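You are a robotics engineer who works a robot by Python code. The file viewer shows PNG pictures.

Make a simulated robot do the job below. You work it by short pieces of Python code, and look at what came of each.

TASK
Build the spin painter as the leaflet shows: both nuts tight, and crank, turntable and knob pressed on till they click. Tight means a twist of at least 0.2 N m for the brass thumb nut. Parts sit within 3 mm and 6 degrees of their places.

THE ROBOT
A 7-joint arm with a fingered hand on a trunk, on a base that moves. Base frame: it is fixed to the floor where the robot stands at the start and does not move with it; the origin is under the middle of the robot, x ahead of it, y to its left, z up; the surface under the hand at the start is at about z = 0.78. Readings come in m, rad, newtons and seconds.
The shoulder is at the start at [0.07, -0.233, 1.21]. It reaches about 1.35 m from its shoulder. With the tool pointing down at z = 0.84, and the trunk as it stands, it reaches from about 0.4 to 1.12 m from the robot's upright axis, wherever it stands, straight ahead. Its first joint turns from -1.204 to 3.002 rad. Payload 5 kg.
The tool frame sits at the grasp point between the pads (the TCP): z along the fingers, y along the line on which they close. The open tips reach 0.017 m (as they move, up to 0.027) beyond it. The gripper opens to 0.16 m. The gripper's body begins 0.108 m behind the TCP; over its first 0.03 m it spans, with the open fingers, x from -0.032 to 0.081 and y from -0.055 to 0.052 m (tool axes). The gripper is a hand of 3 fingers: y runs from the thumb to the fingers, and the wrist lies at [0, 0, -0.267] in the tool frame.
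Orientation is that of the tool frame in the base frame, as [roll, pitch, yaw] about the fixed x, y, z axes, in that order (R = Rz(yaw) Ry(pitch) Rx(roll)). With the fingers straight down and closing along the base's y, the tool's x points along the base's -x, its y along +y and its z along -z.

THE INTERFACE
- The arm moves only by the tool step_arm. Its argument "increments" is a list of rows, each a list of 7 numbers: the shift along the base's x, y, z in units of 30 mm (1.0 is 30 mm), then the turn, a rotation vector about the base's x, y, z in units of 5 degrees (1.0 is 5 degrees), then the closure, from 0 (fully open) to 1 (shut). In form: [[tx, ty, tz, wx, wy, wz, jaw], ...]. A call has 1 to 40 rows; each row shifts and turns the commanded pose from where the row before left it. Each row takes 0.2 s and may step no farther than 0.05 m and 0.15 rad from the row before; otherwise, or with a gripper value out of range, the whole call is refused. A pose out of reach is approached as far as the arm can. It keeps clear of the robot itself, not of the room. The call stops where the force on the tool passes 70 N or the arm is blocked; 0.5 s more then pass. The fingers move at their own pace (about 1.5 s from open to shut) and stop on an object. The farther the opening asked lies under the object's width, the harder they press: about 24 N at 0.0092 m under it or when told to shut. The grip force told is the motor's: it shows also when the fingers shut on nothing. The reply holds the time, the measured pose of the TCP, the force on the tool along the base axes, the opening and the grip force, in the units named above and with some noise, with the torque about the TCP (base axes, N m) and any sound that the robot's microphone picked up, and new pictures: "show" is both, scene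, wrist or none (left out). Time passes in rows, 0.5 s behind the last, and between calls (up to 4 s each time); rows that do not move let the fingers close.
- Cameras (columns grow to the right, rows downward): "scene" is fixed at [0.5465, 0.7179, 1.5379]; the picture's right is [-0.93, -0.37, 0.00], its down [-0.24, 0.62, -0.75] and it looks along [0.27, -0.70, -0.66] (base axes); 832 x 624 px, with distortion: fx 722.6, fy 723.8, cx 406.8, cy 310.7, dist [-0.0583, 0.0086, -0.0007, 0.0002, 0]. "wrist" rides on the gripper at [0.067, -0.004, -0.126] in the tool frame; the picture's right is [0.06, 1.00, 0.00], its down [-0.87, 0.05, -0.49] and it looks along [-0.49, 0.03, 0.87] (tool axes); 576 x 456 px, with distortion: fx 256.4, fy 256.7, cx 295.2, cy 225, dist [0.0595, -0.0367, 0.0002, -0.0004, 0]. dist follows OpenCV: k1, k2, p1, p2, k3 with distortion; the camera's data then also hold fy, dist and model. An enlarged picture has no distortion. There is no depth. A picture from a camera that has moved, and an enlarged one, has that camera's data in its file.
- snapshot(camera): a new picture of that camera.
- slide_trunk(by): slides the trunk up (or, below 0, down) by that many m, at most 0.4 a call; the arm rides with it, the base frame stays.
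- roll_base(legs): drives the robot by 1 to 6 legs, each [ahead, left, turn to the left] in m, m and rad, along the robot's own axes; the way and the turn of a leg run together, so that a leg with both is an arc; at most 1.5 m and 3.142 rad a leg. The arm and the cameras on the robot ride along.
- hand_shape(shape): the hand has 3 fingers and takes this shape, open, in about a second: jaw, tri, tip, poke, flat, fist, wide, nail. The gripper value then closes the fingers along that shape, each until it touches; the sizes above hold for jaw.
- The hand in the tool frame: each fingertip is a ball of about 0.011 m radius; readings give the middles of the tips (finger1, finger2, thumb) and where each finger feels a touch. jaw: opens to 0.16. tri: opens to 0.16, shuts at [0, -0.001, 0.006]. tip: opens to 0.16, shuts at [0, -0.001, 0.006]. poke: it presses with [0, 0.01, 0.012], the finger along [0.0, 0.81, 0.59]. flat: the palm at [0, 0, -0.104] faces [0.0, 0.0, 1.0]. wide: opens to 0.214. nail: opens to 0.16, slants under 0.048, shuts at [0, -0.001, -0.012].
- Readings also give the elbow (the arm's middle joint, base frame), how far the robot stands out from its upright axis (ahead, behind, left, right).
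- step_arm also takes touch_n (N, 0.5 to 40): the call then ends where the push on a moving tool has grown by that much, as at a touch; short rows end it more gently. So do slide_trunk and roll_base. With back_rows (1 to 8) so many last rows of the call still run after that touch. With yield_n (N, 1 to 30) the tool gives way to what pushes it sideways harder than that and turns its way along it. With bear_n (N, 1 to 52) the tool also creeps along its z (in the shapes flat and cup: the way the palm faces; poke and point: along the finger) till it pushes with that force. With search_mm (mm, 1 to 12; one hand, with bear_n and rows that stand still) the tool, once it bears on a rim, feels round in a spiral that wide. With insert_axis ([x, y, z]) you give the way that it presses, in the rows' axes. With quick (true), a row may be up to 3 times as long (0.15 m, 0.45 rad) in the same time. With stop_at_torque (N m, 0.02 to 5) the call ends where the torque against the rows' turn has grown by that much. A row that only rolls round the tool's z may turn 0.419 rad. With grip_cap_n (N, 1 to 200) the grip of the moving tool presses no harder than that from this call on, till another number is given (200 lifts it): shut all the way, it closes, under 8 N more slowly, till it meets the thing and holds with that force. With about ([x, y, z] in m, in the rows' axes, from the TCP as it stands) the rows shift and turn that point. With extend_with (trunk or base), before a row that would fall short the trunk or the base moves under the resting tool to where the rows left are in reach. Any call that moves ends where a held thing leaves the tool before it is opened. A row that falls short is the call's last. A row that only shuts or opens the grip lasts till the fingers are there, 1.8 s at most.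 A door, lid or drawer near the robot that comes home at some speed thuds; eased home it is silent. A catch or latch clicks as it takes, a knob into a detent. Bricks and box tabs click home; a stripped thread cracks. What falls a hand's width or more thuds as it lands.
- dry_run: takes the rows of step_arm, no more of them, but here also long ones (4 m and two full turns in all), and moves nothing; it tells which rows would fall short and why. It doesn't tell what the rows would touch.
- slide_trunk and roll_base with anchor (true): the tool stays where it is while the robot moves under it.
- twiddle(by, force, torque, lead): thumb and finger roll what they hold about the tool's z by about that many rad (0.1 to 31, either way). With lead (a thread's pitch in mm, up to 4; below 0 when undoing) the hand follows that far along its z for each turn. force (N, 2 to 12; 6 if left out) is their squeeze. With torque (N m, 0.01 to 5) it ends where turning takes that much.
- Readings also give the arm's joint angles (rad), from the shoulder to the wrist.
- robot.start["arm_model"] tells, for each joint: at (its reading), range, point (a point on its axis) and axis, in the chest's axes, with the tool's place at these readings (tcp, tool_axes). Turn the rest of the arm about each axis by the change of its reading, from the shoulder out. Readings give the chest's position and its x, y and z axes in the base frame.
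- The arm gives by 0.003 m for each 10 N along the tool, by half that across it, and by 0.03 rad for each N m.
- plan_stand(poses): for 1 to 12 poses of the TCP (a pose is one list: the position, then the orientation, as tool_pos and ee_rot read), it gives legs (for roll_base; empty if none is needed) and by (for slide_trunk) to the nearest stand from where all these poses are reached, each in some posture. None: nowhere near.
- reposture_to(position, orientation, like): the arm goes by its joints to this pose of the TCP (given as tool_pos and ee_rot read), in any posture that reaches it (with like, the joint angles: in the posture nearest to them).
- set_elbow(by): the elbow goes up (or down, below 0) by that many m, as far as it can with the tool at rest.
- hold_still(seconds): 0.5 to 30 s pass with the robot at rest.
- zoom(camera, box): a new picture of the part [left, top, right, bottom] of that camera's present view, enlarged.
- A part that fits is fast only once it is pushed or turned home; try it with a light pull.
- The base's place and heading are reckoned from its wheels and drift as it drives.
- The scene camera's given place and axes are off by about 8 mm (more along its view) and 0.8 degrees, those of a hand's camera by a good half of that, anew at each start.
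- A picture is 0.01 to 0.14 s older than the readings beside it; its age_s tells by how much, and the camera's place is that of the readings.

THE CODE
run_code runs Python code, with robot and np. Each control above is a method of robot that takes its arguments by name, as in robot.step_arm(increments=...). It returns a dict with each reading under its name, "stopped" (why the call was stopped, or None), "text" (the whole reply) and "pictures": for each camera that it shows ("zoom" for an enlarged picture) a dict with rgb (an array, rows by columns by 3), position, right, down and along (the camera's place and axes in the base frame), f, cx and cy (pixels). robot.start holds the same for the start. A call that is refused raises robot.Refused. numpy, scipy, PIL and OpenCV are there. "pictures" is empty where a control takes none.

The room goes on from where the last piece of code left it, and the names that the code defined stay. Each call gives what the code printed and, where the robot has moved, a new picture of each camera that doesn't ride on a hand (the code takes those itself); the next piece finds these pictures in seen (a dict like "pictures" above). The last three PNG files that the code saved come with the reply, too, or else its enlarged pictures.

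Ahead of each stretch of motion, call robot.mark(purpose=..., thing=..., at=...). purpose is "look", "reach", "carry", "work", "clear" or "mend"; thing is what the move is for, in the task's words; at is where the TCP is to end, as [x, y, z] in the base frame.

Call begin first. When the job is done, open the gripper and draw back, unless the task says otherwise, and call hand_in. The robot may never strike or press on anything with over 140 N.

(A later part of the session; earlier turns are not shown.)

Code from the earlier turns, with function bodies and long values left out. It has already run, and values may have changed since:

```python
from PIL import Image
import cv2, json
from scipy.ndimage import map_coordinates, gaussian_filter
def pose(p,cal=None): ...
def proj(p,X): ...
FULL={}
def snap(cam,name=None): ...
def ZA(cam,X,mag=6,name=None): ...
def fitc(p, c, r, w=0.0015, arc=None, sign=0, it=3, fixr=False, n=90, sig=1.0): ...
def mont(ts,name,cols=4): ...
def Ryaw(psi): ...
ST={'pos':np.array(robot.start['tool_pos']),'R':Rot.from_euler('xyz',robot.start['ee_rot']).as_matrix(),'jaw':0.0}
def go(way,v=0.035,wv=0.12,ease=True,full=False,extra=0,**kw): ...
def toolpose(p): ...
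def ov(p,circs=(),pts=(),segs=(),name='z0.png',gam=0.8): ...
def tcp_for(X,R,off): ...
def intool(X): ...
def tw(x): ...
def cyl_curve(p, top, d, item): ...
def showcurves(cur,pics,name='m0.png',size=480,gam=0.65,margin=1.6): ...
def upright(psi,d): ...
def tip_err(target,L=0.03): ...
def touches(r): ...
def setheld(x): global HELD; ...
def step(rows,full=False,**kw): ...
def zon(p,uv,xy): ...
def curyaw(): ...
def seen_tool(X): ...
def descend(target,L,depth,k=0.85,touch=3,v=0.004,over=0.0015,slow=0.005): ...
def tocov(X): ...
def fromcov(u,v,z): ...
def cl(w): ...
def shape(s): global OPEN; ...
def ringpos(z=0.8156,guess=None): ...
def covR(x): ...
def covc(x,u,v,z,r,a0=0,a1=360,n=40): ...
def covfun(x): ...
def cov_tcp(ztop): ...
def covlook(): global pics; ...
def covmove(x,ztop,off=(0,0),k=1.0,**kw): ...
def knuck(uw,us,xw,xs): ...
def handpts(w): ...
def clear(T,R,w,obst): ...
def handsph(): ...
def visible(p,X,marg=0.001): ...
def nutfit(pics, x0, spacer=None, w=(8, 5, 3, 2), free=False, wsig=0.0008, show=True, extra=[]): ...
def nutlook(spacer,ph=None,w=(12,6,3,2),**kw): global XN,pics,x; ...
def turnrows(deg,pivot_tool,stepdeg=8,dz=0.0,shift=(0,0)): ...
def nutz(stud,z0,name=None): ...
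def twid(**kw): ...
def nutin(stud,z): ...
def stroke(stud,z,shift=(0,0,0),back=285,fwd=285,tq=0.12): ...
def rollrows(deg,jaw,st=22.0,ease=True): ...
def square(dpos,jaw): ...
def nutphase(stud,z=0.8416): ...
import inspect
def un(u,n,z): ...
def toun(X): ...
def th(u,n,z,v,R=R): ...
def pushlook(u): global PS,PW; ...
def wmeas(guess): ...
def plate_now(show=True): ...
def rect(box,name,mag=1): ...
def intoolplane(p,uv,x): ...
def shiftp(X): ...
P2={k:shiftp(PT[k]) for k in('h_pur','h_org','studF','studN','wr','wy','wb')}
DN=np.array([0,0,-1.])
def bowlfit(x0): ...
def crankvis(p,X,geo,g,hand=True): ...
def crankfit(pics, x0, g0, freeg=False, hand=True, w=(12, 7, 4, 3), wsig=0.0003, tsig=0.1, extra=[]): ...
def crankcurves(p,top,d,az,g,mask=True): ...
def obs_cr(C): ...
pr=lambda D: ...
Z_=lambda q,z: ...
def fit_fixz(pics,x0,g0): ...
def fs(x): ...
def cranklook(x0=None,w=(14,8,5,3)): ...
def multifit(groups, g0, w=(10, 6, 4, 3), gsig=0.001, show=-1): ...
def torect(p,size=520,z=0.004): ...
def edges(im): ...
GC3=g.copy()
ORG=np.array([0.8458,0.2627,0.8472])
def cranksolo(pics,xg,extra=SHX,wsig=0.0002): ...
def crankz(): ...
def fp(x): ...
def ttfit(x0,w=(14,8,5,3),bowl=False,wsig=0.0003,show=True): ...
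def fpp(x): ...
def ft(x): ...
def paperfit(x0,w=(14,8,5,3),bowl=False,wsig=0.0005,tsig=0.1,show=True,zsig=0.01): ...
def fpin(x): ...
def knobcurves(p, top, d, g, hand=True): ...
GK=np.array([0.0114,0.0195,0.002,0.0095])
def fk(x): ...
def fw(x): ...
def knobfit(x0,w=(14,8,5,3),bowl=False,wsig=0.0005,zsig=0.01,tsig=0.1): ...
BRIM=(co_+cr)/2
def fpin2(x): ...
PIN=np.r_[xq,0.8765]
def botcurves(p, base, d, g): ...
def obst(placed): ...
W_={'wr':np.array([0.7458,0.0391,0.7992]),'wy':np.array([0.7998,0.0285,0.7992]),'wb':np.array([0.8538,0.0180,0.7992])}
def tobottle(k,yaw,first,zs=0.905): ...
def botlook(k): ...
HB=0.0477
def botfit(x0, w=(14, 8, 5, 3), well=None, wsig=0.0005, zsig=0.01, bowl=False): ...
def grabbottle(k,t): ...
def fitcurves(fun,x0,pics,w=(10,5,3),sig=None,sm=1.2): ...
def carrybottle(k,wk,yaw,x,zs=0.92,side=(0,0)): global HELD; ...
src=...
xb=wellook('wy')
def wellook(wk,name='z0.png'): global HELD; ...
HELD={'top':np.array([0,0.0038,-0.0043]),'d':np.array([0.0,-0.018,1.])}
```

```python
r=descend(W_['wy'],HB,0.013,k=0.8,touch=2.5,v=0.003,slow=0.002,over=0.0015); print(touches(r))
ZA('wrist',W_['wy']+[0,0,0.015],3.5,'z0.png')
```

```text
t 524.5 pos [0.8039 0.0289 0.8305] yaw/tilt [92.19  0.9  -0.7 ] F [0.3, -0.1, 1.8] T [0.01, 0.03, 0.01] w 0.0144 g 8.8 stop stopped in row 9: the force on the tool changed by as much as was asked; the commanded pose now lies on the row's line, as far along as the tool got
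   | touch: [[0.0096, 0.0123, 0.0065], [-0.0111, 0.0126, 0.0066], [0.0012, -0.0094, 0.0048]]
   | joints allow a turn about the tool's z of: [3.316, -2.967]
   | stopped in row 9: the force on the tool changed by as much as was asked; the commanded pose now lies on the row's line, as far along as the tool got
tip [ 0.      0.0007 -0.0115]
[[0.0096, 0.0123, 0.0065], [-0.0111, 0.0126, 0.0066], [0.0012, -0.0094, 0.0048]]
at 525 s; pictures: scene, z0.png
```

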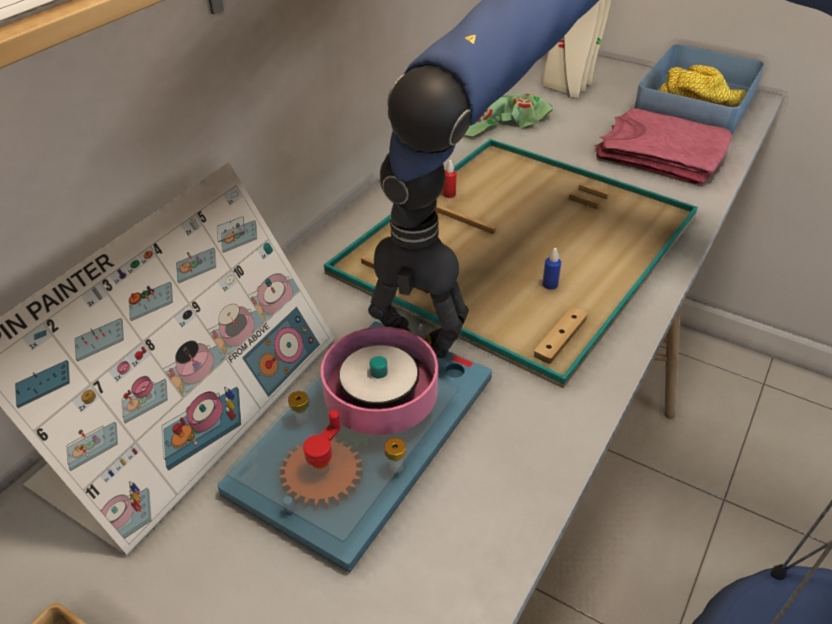

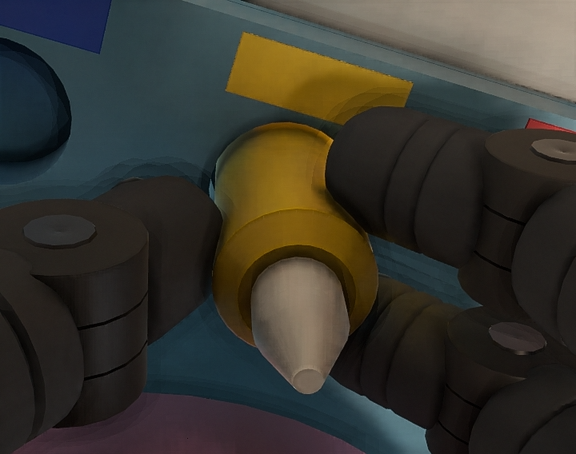

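```python
def letgo(k):
    p0=ST['pos'].copy()
    robot.mark(purpose='clear',thing=k+' bottle',at=[float(v) for v in p0+[0,0,0.058]])
    step([[0,0,0,0,0,0,cl(0.028)]]); p0=ST['pos'].copy()
    return [(p0+[0,0,0.02],None,None,0.014),(p0+[0,-0.001,0.056],None,None,0.022)]
first=letgo('yellow')
t=tobottle('blue',120,first,zs=0.905)
```

```text
t 525.7 pos [0.8044 0.029  0.8302] yaw/tilt [92.19  0.89 -0.72] F [-1.0, -0.1, 0.5] T [0.03, -0.02, 0.03] w 0.027 g 0.0 stop None
   | mean force: [0.04, 0.11, 0.46]
   | joints allow a turn about the tool's z of: [3.316, -2.967]
   err mm [ 0.5  0.1 -0.4] mrad [-0.4 -0.1  0. ] est [0.8042 0.0287 0.8305]
t 529.1 pos [ 0.6655 -0.2044  0.8543] yaw/tilt [119.98   0.36   0.01] F [-0.7, -0.1, -0.2] T [0.04, 0.02, 0.0] w 0.0305 g 0.1 stop None
   | joints allow a turn about the tool's z of: [3.665, -2.269]
   err mm [0.9 0.1 0.5] mrad [ 0.1  6.2 -0.4] est [ 0.665  -0.2047  0.8544]
[[0.0144, 0.0264, 0.0058], [-0.015, 0.0257, 0.0062], [-0.0004, -0.0271, 0.0051]]
[ 0.6646 -0.2056] 0.124 in tool [0.0006 0.0012 0.0278]
at 529 s; pictures: scene, z0.png
```

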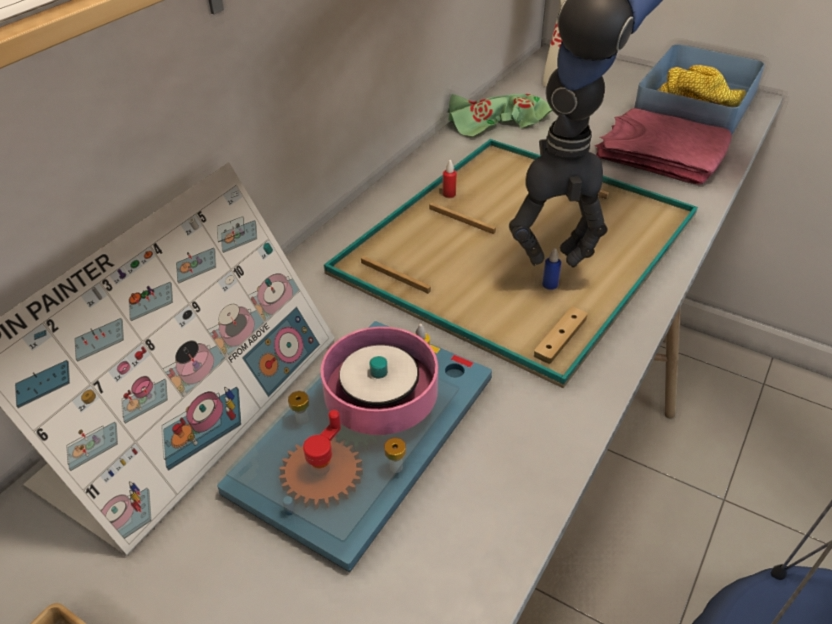

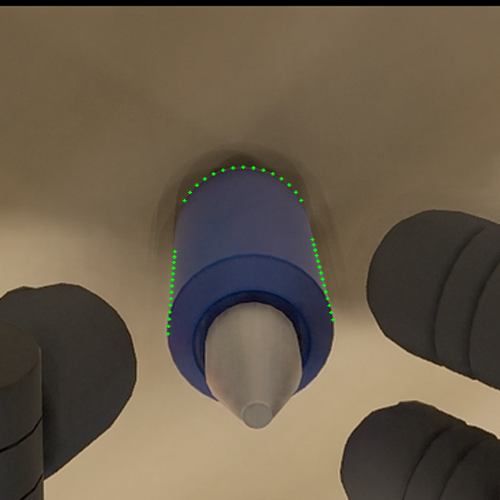

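```python
def grabbottle(k,t):
    d=ST['R']@np.array([0.9*t[0],0.9*(t[1]-0.002),0]); p0=ST['pos']+[d[0],d[1],0]
    r=go([(p0-[0,0,0.004],Ryaw(round(curyaw())),None,0.004),(np.r_[p0[:2],0.832],None,None,0.005)],ease=False,touch_n=2)
    if r['stopped']: return None
    r=step([[0,0,0,0,0,0,1.0]],grip_cap_n=9); tc=touches(r); print(r['fingertips'])
    c=tw([0,0.0035,0]); x=botfit([c[0],c[1],0.8354,0,0],w=(30,18,10,5),zsig=0.0003,wsig=0.001); x=botfit(x,zsig=0.0003,wsig=0.001)
    return x if all(t is not None for t in tc) else None
def carrybottle(k,wk,yaw,x,zs,placed,side=(0,0)):
    global HELD
    tp,tR=toolpose(FULL['wrist']); d=np.array([x[3],x[4],-1.]); d/=np.linalg.norm(d); top=tR.T@(x[:3]-x[5:8]-tp); dt=tR.T@d; dt[0]*=0.4
    HELD={'top':0.5*top+0.5*np.array([0,0.004,-0.004]),'d':dt/np.linalg.norm(dt)}; print(HELD)
    R=upright(yaw,HELD['d']); T=tcp_for(W_[wk]+[0,0,0.0045],R,HELD['top']+HB*HELD['d']); p0=ST['pos'].copy(); y0=curyaw(); u=(T-p0)*[1,1,0]; L=np.linalg.norm(u); u/=L
    way=[(p0+[0,0,0.016],None,None,0.01),(p0+0.02*u+[0,0,0.6*(zs-p0[2])],None,None,0.024),(np.r_[(p0+0.07*u)[:2],zs],upright(y0+(yaw-y0)*0.2,HELD['d']),None,0.034),(np.r_[(T-0.08*u)[:2]+side,zs],R),(T-0.008*u+[0,0,0.03],R,None,0.026),(T+[0,0,0.012],R,None,0.014),(T,R,None,0.007)]
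    worst=min(min(v[0] for v in clear(a[0]+s*(b[0]-a[0]),R,0.015,obst(placed)).values()) for a,b in zip(way[3:-1],way[4:]) for s in np.linspace(0,1,8)); print('least clearance mm',worst)
    if worst<4: return
    robot.mark(purpose='carry',thing=k+' bottle',at=[float(v) for v in T-[0,0,0.016]])
    r=go(way,v=0.042,extra=1)
    if not r['stopped']: wellook(wk)
xb=grabbottle('blue',t)
if xb is not None: carrybottle('blue','wb',139,xb,0.895,['wy'],side=(0.012,-0.008))
```

```text
t 530.5 pos [ 0.6657 -0.2042  0.8326] yaw/tilt [120.02   0.02   0.24] F [-0.4, -0.8, 0.2] T [0.03, -0.02, 0.0] w 0.0305 g 0.0 stop None
   | joints allow a turn about the tool's z of: [3.84, -2.269]
   err mm [0.1 0.4 0.7] mrad [4.2 4.3 0.2] est [ 0.6657 -0.2047  0.8321]
t 531.6 pos [ 0.6654 -0.2045  0.8321] yaw/tilt [120.02  -0.02   0.24] F [1.4, 0.2, 0.4] T [0.0, -0.03, -0.02] w 0.0159 g 5.9 stop None
   | mean force: [-0.17, -0.05, 0.14]
   | touch: [[0.0093, 0.0117, 0.0063], [-0.0091, 0.0131, 0.0063], [0.0002, -0.0099, 0.0049]]
   | joints allow a turn about the tool's z of: [3.84, -2.269]
   err mm [-0.3  0.1  0.3] mrad [4.2 3.7 0.1] est [ 0.6655 -0.2047  0.8321]
[[0.0154, 0.0178, 0.0056], [-0.0147, 0.0192, 0.0062], [-0.0002, -0.0205, 0.0049]]
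shoulder [ 0.6622 -0.2063  0.8355] base [ 0.6619 -0.2048  0.7878] tilt [-0.0061  0.0315] woff [-0.5 -0.1 -1.2] sd [0.06 0.38 0.27 1.72 3.05] e 0.073 in tool [ 0.0001  0.0032 -0.0046] [-0.027 -0.008  1.   ]
shoulder [ 0.6622 -0.206   0.8357] base [ 0.6619 -0.2045  0.788 ] tilt [-0.0059  0.033 ] woff [-0.6  0.2 -1.2] sd [0.06 0.37 0.27 1.69 2.86] e 0.083 in tool [ 0.0002  0.0032 -0.0047] [-0.028 -0.009  1.   ]
{'top': array([ 0.0000785 ,  0.0035836 , -0.00435674]), 'd': array([-0.0112482 , -0.0090457 ,  0.99989582])}
least clearance mm 11.3
t 535.0 pos [0.8554 0.0212 0.8461] yaw/tilt [139.04  -0.3   -1.06] F [0.6, 0.3, 0.6] T [0.0, 0.01, -0.03] w 0.0156 g 6.5 stop None
   | touch: [[0.0091, 0.0118, 0.0059], [-0.0093, 0.0134, 0.0064], [0.0002, -0.0091, 0.0054]]
   | joints allow a turn about the tool's z of: [4.189, -2.094]
   err mm [-0.3  0.6 -0.4] mrad [-3.5  1.8  0.7] est [0.8558 0.021  0.8465]
well seen [0.854  0.0177 0.7992] 0.02 tip [0.8523 0.0191 0.8763] 0.06 base [0.8528 0.0188 0.803 ] 0.04 tilt [ 0.0063 -0.0041]
tip err [-0.001   0.0008  0.0038] [-0.0011  0.0037 -0.0042] [-0.007 -0.011  1.   ]
at 535 s; pictures: scene, z0.png, m0.png
```

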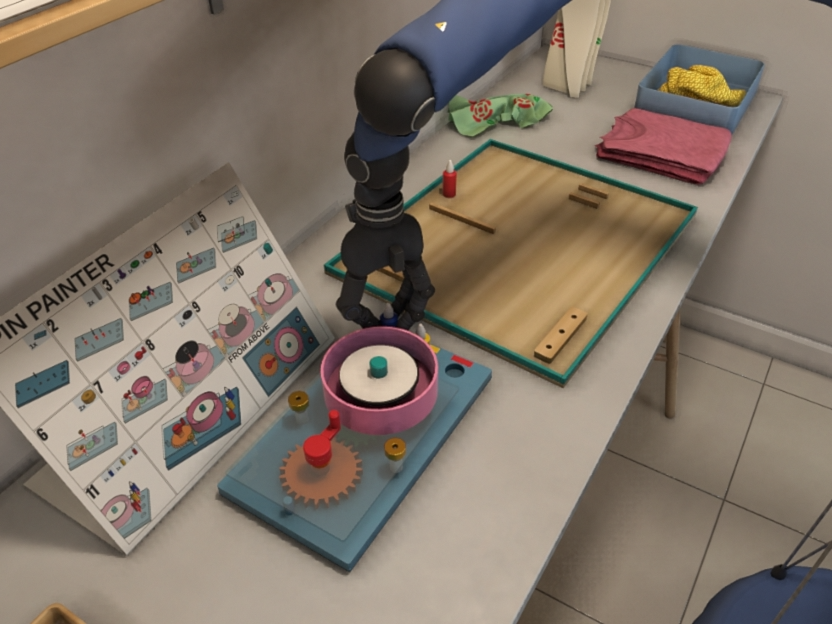

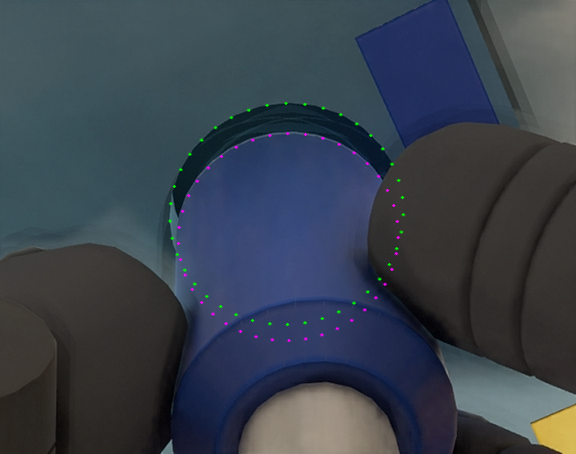

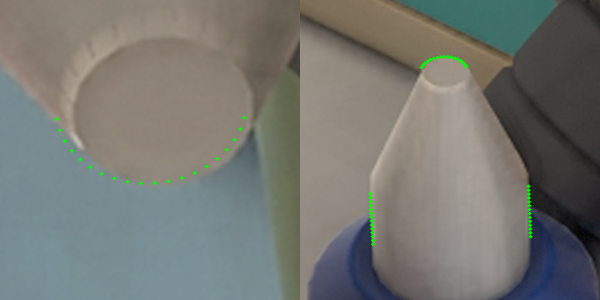

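```python
r=descend(W_['wb'],HB,0.0125,k=0.85,touch=2.5,v=0.003,slow=0.002,over=0.0015); ok=tip_err(W_['wb'],HB)[2]<-0.0095
ZA('wrist',W_['wb']+[0,0,0.015],3.5,'z1.png')
if ok:
    first=letgo('blue')
    t=tobottle('red',75,first,zs=0.905)
```

```text
t 537.6 pos [0.8571 0.0209 0.8318] yaw/tilt [139.05  -0.21  -1.  ] F [-0.7, -0.4, 2.0] T [0.01, 0.0, 0.03] w 0.0142 g 7.5 stop stopped in row 9: the force on the tool changed by as much as was asked; the commanded pose now lies on the row's line, as far along as the tool got
   | touch: [[0.0086, 0.0119, 0.0063], [-0.0091, 0.0128, 0.0064], [0.0001, -0.0087, 0.0055]]
   | joints allow a turn about the tool's z of: [4.189, -2.094]
   | stopped in row 9: the force on the tool changed by as much as was asked; the commanded pose now lies on the row's line, as far along as the tool got
tip [ 0.0001  0.0007 -0.0113]
t 538.7 pos [0.8572 0.0211 0.8314] yaw/tilt [139.05  -0.25  -1.  ] F [-0.4, -0.2, 0.4] T [-0.03, -0.02, 0.02] w 0.0279 g 0.0 stop None
   | mean force: [-0.05, -0.2, 0.8]
   | joints allow a turn about the tool's z of: [4.189, -2.094]
   err mm [ 0.1  0.4 -0.2] mrad [-0.  -0.7  0. ] est [0.857  0.0211 0.8313]
t 542.9 pos [ 0.905  -0.4085  0.8531] yaw/tilt [74.95 -0.13 -0.06] F [-1.0, 0.0, 0.0] T [0.0, -0.02, -0.05] w 0.0296 g 0.2 stop None
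   | joints allow a turn about the tool's z of: [3.665, -2.443]
   err mm [ 0.4  0.1 -1. ] mrad [-1.2 -2.4 -0.9] est [ 0.9047 -0.4086  0.8534]
[[0.015, 0.0258, 0.0057], [-0.0155, 0.0258, 0.0068], [0.0004, -0.0271, 0.0051]]
[ 0.9022 -0.4078] 0.182 in tool [-0.      0.0029  0.0266]
at 543 s; pictures: scene, z1.png, z0.png
```

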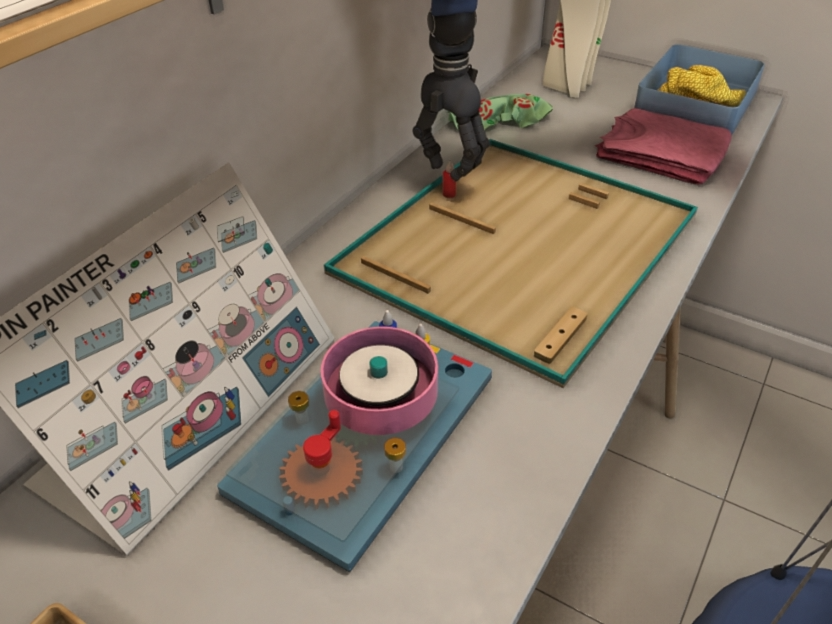

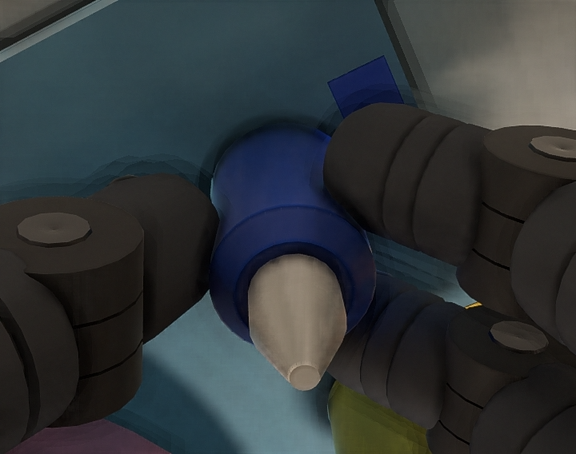

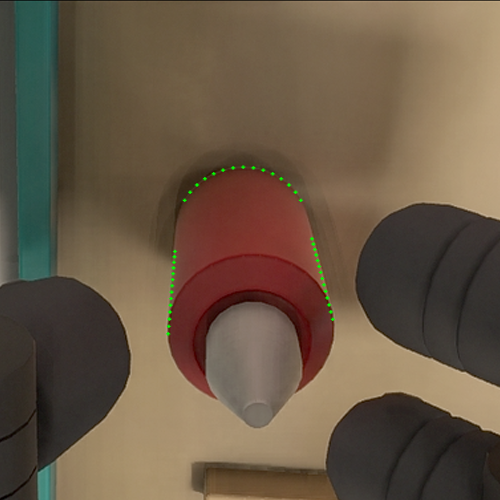

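```python
xb=grabbottle('red',t)
if xb is not None: carrybottle('red','wr',36,xb,0.895,['wy','wb'],side=(-0.012,-0.002))
```

```text
t 544.3 pos [ 0.9047 -0.4101  0.8326] yaw/tilt [74.96 -0.14 -0.13] F [0.3, 0.4, 0.5] T [0.01, 0.01, 0.0] w 0.0296 g 0.0 stop None
   | joints allow a turn about the tool's z of: [3.665, -2.443]
   err mm [ 0.6 -1.3 -0.3] mrad [-3.  -4.  -1.2] est [ 0.904  -0.4088  0.8321]
t 546.2 pos [ 0.9047 -0.41    0.8327] yaw/tilt [74.97 -0.16 -0.13] F [0.0, -0.7, 0.3] T [0.03, 0.0, -0.03] w 0.0151 g 7.5 stop None
   | mean force: [-0.14, -0.02, -0.14]
   | touch: [[0.008, 0.0124, 0.0065], [-0.0092, 0.0125, 0.0067], [0.0, -0.0095, 0.0047]]
   | joints allow a turn about the tool's z of: [3.665, -2.443]
   err mm [ 0.6 -1.2 -0.2] mrad [-3.1 -4.4 -1.2] est [ 0.9041 -0.4091  0.8322]
[[0.0146, 0.0187, 0.0063], [-0.0151, 0.0182, 0.0067], [0.0, -0.0192, 0.0046]]
shoulder [ 0.9015 -0.4087  0.8354] base [ 0.9025 -0.4098  0.7877] tilt [ 0.0205 -0.0236] woff [-0.1 -0.8  0.4] sd [0.13 0.41 0.26 1.47 3.02] e 0.071 in tool [-0.0013  0.0036 -0.0024] [ 0.016 -0.023  1.   ]
shoulder [ 0.9016 -0.4086  0.8354] base [ 0.9025 -0.4099  0.7878] tilt [ 0.019  -0.0271] woff [ 0.2 -0.6  0.1] sd [0.14 0.41 0.26 1.63 3.04] e 0.097 in tool [-0.0011  0.0038 -0.0026] [ 0.02  -0.022  1.   ]
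{'top': array([-0.00055754,  0.00389193, -0.00330626]), 'd': array([ 0.00787851, -0.02211936,  0.99972429])}
least clearance mm 11.9
t 550.8 pos [0.7475 0.0354 0.8483] yaw/tilt [36.06  0.39  1.52] F [0.7, 0.0, -0.4] T [-0.02, 0.01, -0.04] w 0.0153 g 9.2 stop None
   | touch: [[0.0079, 0.0115, 0.0061], [-0.0098, 0.0125, 0.0054], [-0.001, -0.0094, 0.0055]]
   | joints allow a turn about the tool's z of: [2.269, -4.014]
   err mm [ 0.2 -1.  -0.4] mrad [ 0.6 -0.9  0.2] est [0.7475 0.0354 0.8481]
well seen [0.7462 0.0393 0.7992] 0.03 tip [0.7477 0.041  0.8739] 0.14 base [0.7457 0.0395 0.8021] 0.05 tilt [-0.0281 -0.021 ]
tip err [-0.0001  0.0004  0.0029] [-0.0026  0.0044 -0.0016] [ 0.045 -0.025  0.999]
at 551 s; pictures: scene, z0.png, m0.png
```

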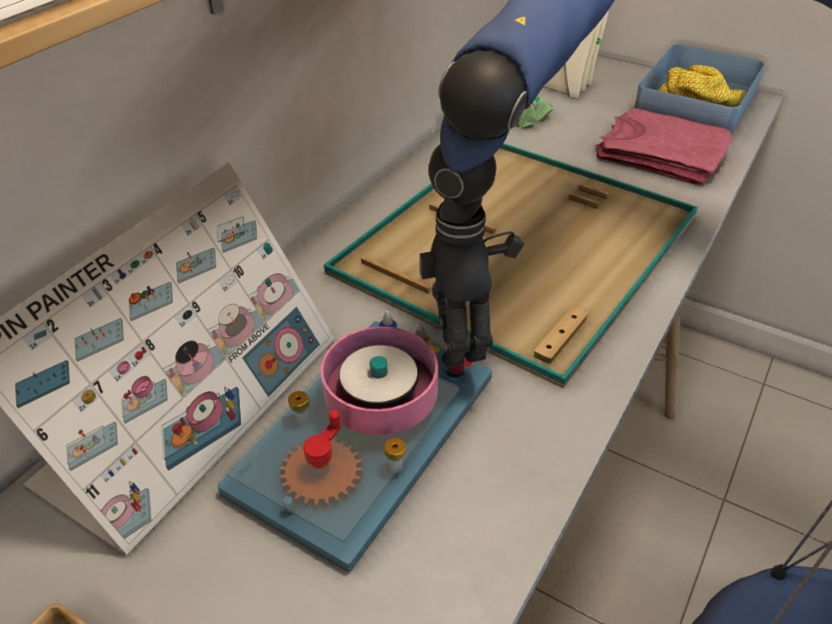

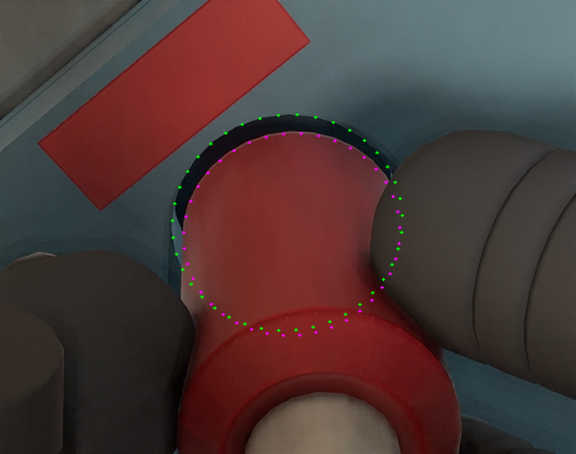

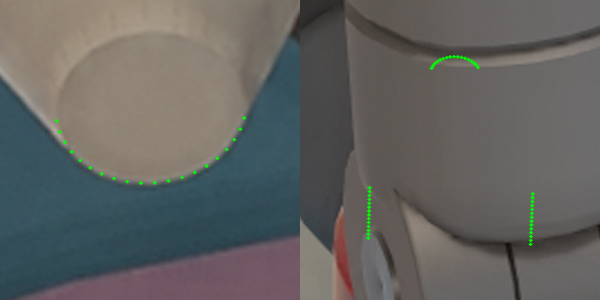

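```python
pa=ZA('wrist',W_['wr']+[0,0,0.002],6); pb=ZA('scene',W_['wr']+[0,0,0.004],18); wo=W_['wr']-np.array([0.7462,0.0393,0.7992])
def redmask(p):
    im=p['rgb'].astype(float); q=dict(p); q['rgb']=np.repeat((np.clip((im[...,0]-0.5*(im[...,1]+im[...,2]))/25,0,1)*255)[...,None],3,2); return q
f=lambda x:[(0,cyl_curve(pa,x-wo,DN,('rim',-0.0004,0.0129,-160,-45))),(1,cyl_curve(pb,x,DN,('rim',-0.0004,0.0129,15,165)))]
b,sd,e=fitcurves(f,[0.7453,0.0392,0.8035],[redmask(pa),redmask(pb)],w=(15,8,4),sig=np.array([.003]*3)); print(b.round(4),e,(b-W_['wr']).round(4)); showcurves(f(b),[pa,pb],size=450)
if np.linalg.norm((b-W_['wr'])[:2])<0.002 and e<0.15:
    dd=np.array([0,0,-1.]); HELD={'top':intool(b-HB*dd),'d':ST['R'].T@dd}
    r=descend(W_['wr'],HB,0.0125,k=0.8,touch=2.5,v=0.003,slow=0.002,over=0.0015); ZA('wrist',W_['wr']+[0,0,0.015],3.5,'z1.png')
```

```text
[0.7448 0.0383 0.8054] 0.030510110258210252 [-0.001  -0.0008  0.0062]
t 553.5 pos [0.7473 0.0381 0.8312] yaw/tilt [36.03  0.34  1.63] F [-0.3, -0.4, 0.8] T [-0.03, -0.01, 0.0] w 0.0157 g 8.7 stop stopped in row 10: the force on the tool changed by as much as was asked; the commanded pose now lies on the row's line, as far along as the tool got
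   | touch: [[0.0081, 0.0119, 0.0055], [-0.0106, 0.0112, 0.0051], [-0.0005, -0.0085, 0.0048]]
   | joints allow a turn about the tool's z of: [2.269, -4.014]
   | stopped in row 10: the force on the tool changed by as much as was asked; the commanded pose now lies on the row's line, as far along as the tool got
tip [-0.0009  0.0016 -0.0105]
at 554 s; pictures: scene, m0.png, z1.png
```

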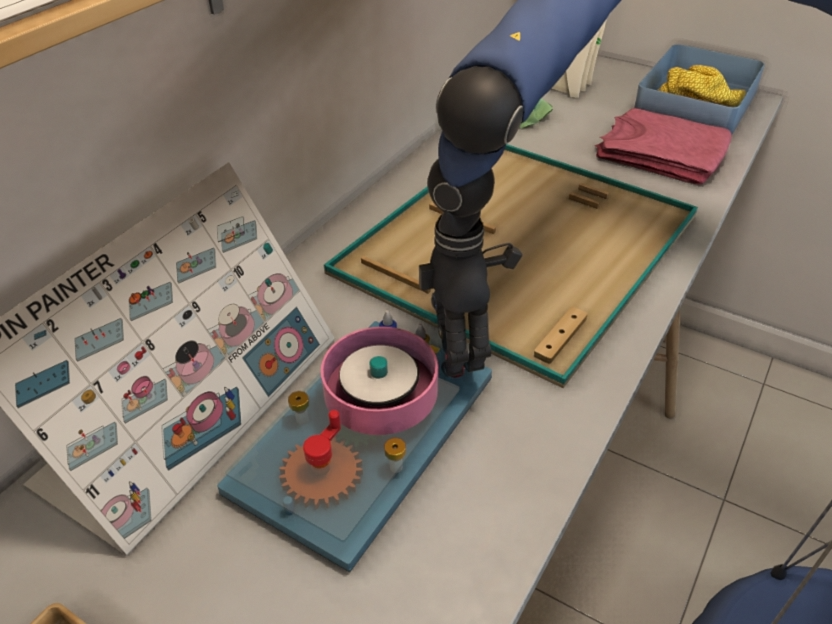

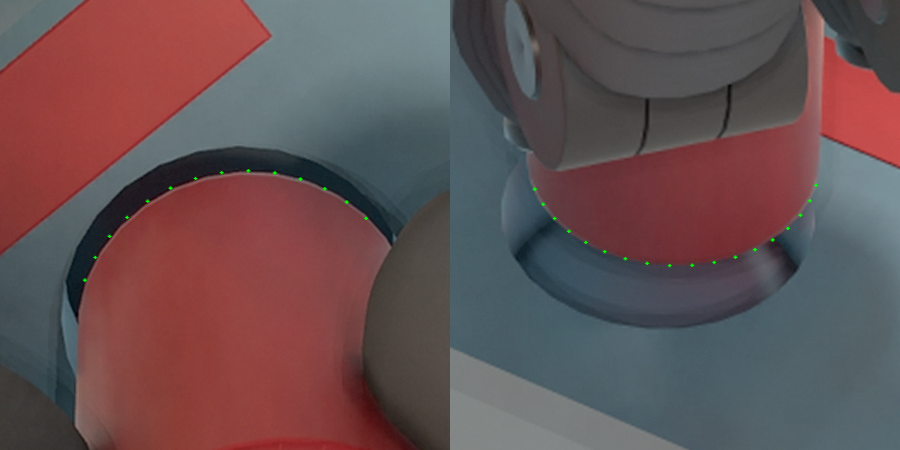

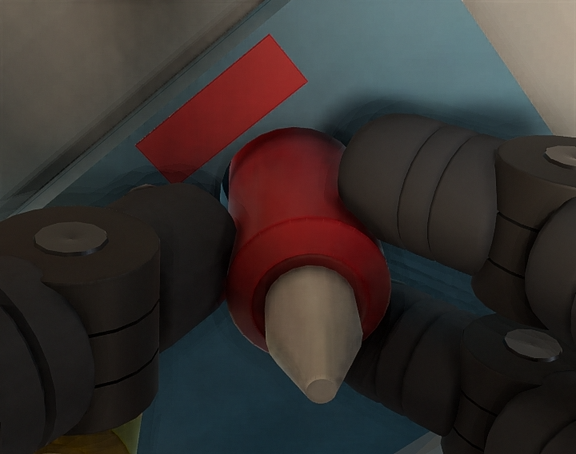

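```python
first=letgo('red'); END=np.array([0.66,-0.04,1.0])
robot.mark(purpose='clear',thing='the finished spin painter',at=[float(v) for v in END])
r=go(first+[(first[-1][0]+[-0.02,-0.018,0.04],Ryaw(40),cl(0.05),0.03),(END,Ryaw(50),0.0,0.03)],extra=3)
snap('wrist','z0.png'); ZA('scene',[0.82,0.15,0.83],2.3,'z1.png'); ZA('wrist',[0.81,0.10,0.84],2.0,'z2.png')
```

```text
t 554.7 pos [0.7473 0.0381 0.831 ] yaw/tilt [36.03  0.34  1.63] F [0.0, -0.1, 0.7] T [0.0, 0.04, 0.01] w 0.0265 g 0.1 stop None
   | mean force: [0.02, 0.22, 0.61]
   | joints allow a turn about the tool's z of: [2.269, -4.014]
   err mm [ 0.  -0.  -0.2] mrad [-0.  -0.1 -0.1] est [0.7476 0.0377 0.8313]
t 557.9 pos [ 0.6616 -0.043   0.9993] yaw/tilt [49.77  0.17 -0.07] F [0.8, 0.4, -0.3] T [-0.02, 0.06, -0.01] w 0.16 g 0.0 stop None
   | mean force: [0.23, -0.21, -0.12]
   | joints allow a turn about the tool's z of: [2.269, -3.84]
   err mm [ 1.4 -3.1 -1. ] mrad [-1.3  2.9 -4. ] est [ 0.6609 -0.042   0.9994]
at 558 s; pictures: scene, z0.png, z1.png, z2.png
```

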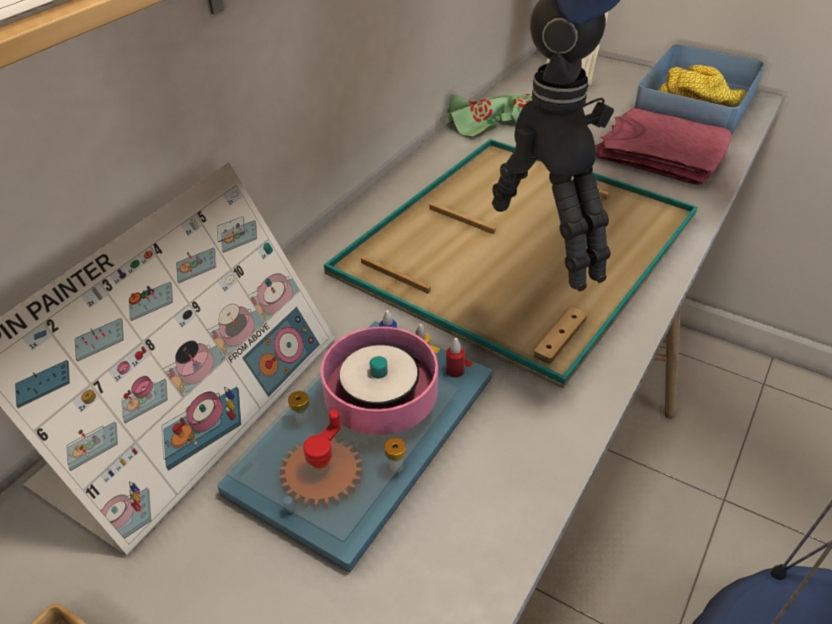

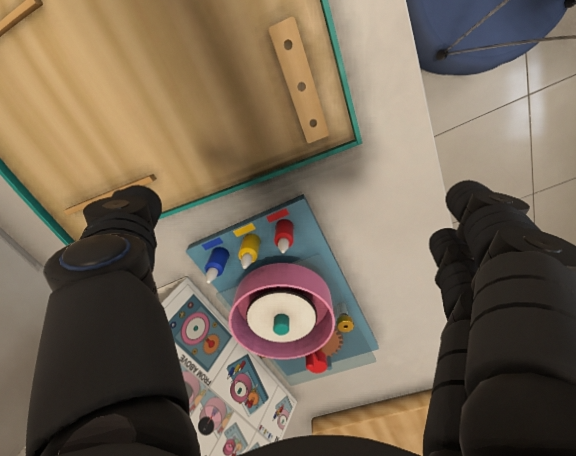

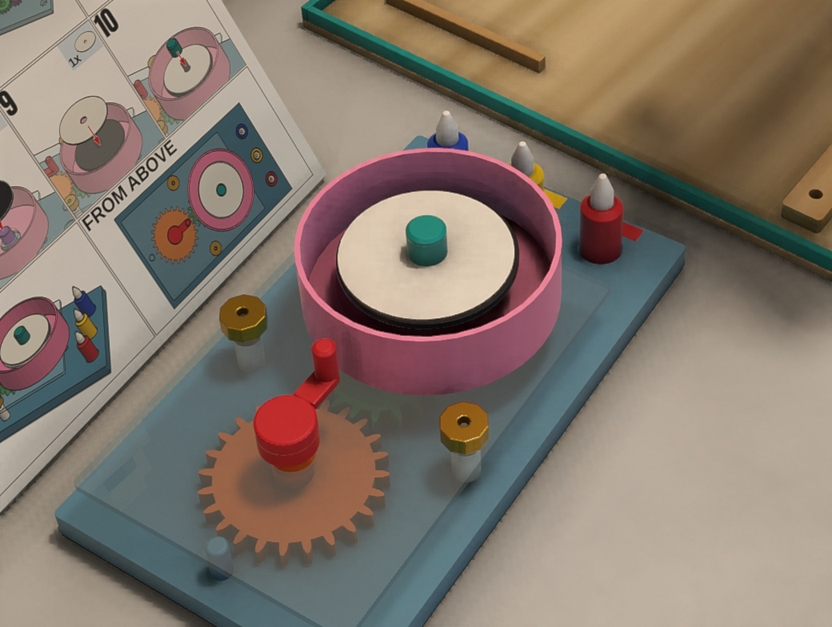

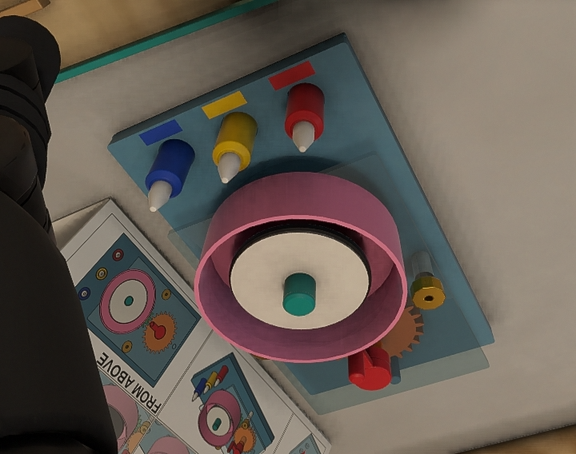

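```python
print('nuts',nutz(P2['studF'],0.8415),nutz(P2['studN'],0.8415))
ts=[]
for k in('studF','studN'):
    p=ZA('scene',np.r_[P2[k][:2],0.83],16); ts.append(cv2.resize(ov(p,name=None,gam=0.7)[:,150:680],(400,473)))
p=ZA('wrist',np.r_[P2['studN'][:2],0.83],12); ts.append(cv2.resize(ov(p,name=None,gam=0.6)[:,95:481],(400,473))); mont(ts,'z0.png',3)
# crank
top=np.r_[ORG[:2],0.8565]; pc_=[ZA('scene',top+[0,-0.01,0.004],8)]
x,_=crankfit(pc_,np.array([*top,0,0,np.radians(-101.3)]),GC3,hand=False,tsig=0.01); print('crank z on axis',zon(pc_[0],proj(pc_[0],x[:3]),ORG))
# turntable, paper, knob, bowl
p=ZA('scene',[0.8200,0.132,0.862],5.5)
for nm,c,r_,arc in (('turntable underside',[0.8198,0.1324,0.8546],0.052,[(60,170)]),('paper',[0.8198,0.1324,0.8602],0.04993,[(200,380)]),('bowl rim',BRIM,0.0718,None),('bowl foot',np.r_[BRIM[:2],0.827],0.075,[(60,170)])):
    c2,r2,e,_=fitc(p,np.array(c),r_,0.0012,arc=arc,fixr=True); print(nm,c2.round(4),'off axis mm',((c2[:2]-P2['h_pur'][:2])*1e3).round(1),round(e*1e3,2))
pk=ZA('scene',np.r_[PIN[:2],0.872],18); xk,sd,e=fitcurves(lambda x:[(0,X) for X in knobcurves(pk,np.r_[x,0.8805],DN,GK)],PIN[:2],[pk],w=(15,8,4)); print('knob',xk.round(4),e)
# bottle tips from both cameras
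for k in('wr','wy','wb'):
    t0=np.r_[W_[k][:2],0.8612]; pa=ZA('wrist',t0,10); pb=ZA('scene',t0,20)
    f=lambda x:[(0,cyl_curve(pb,np.r_[x,0.8612],DN,('rim',0,0.0021,200,340))),(0,cyl_curve(pb,np.r_[x,0.8612],DN,('side',-1,0.0138,0.0198,0.007))),(0,cyl_curve(pb,np.r_[x,0.8612],DN,('side',1,0.0138,0.0198,0.007)))]
    x,sd,e=fitcurves(f,t0[:2],[pb],w=(25,14,7,4)); print(k,'nozzle off the well axis mm',((x-t0[:2])*1e3).round(1),round(e,2))
ZA('scene',[0.835,0.215,0.81],6,'z1.png'); ZA('wrist',[0.80,0.028,0.82],4,'z2.png')
```

```text
nuts (np.float64(0.8419), np.float64(0.0001)) (np.float64(0.8423), np.float64(0.0001))
top [0.8452 0.2632 0.8568] tilt [-0.0041  0.0055] az -102.0 off [ 0. -0. -0.] g [16.57  8.99 16.24 18.92 35.81  6.43 20.    4.42 22.59] e 0.063 sd [0.4 0.5 0.8 5.2 5.5 4.6]
crank z on axis (np.float64(0.8558), np.float64(0.0002))
turntable underside [0.8198 0.1322 0.8546] off axis mm [-0.5 -0.4] 0.05
paper [0.8208 0.1318 0.8602] off axis mm [ 0.5 -0.9] 0.03
bowl rim [0.819  0.1317 0.8717] off axis mm [-1.3 -0.9] 0.09
bowl foot [0.819  0.1319 0.827 ] off axis mm [-1.4 -0.7] 0.11
knob [0.8197 0.1322] 0.05740691558899849
wr nozzle off the well axis mm [-0.1  0.5] 0.04
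wy nozzle off the well axis mm [0.5 0.7] 0.04
wb nozzle off the well axis mm [0.6 0.6] 0.04
at 558 s; pictures: m0.png, z1.png, z2.png
```

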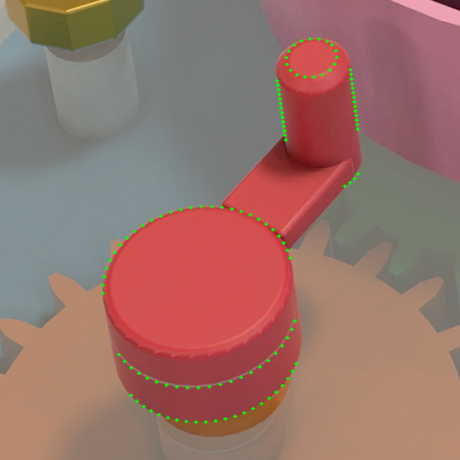

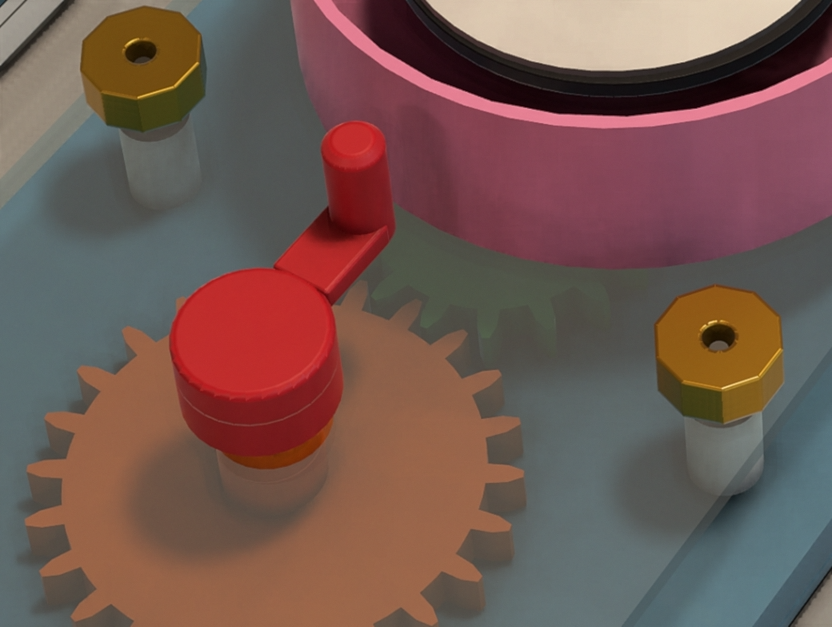

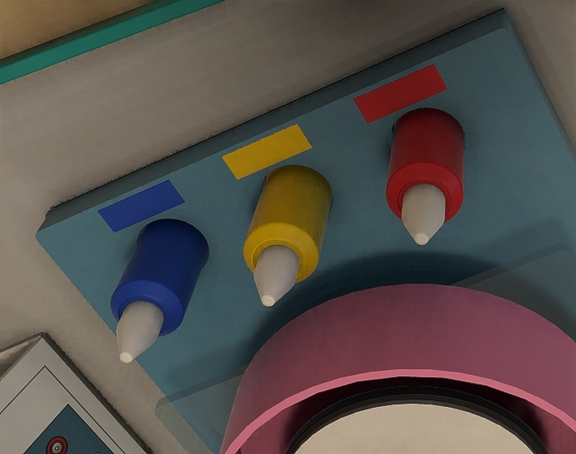

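```python
ts=[]
for k in('studF','studN'):
    S=P2[k]; p=ZA('scene',np.r_[S[:2],0.840],40)
    f=lambda x:[(0,cyl_curve(p,np.r_[x[:2],0.842],DN,('rim',0.0003,0.00338,10,170))),(0,cyl_curve(p,np.r_[x[:2],0.842],DN,('rim',x[2],0.00198,215,325)))]
    x,sd,e=fitcurves(f,[*S[:2],0.0038],[p],w=(7,4,3)); print(k,'stud tip under nut top, mm',round(x[2]*1e3,2),round(e,3))
    showcurves(f(x),[p],name='t.png',size=450,margin=1.6,gam=0.55); ts.append(np.array(Image.open('t.png')))
mont(ts,'z0.png',2)
```

```text
studF stud tip under nut top, mm 4.17 0.016
studN stud tip under nut top, mm 4.08 0.025
at 558 s; pictures: t.png, z0.png
```

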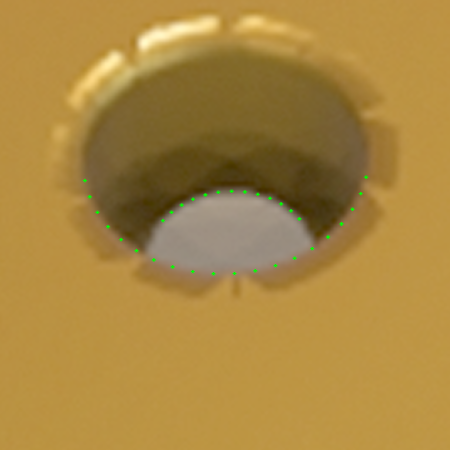

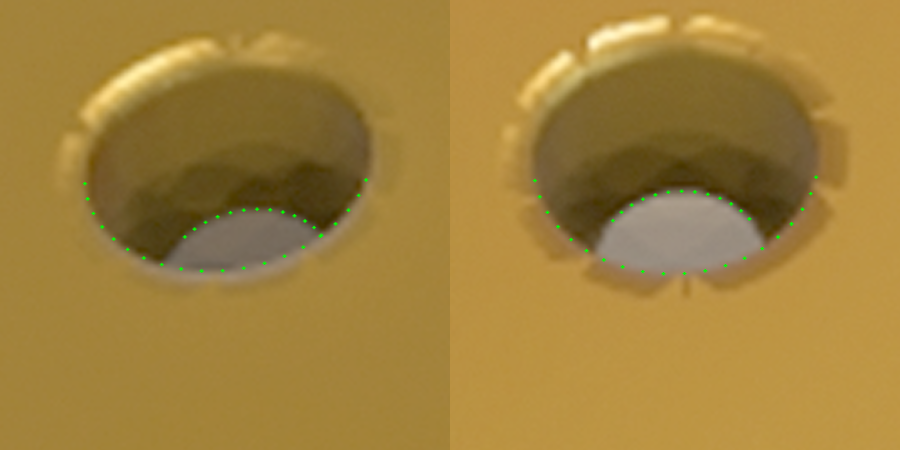

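Request:
hand_in()

```text
Handed in.
```

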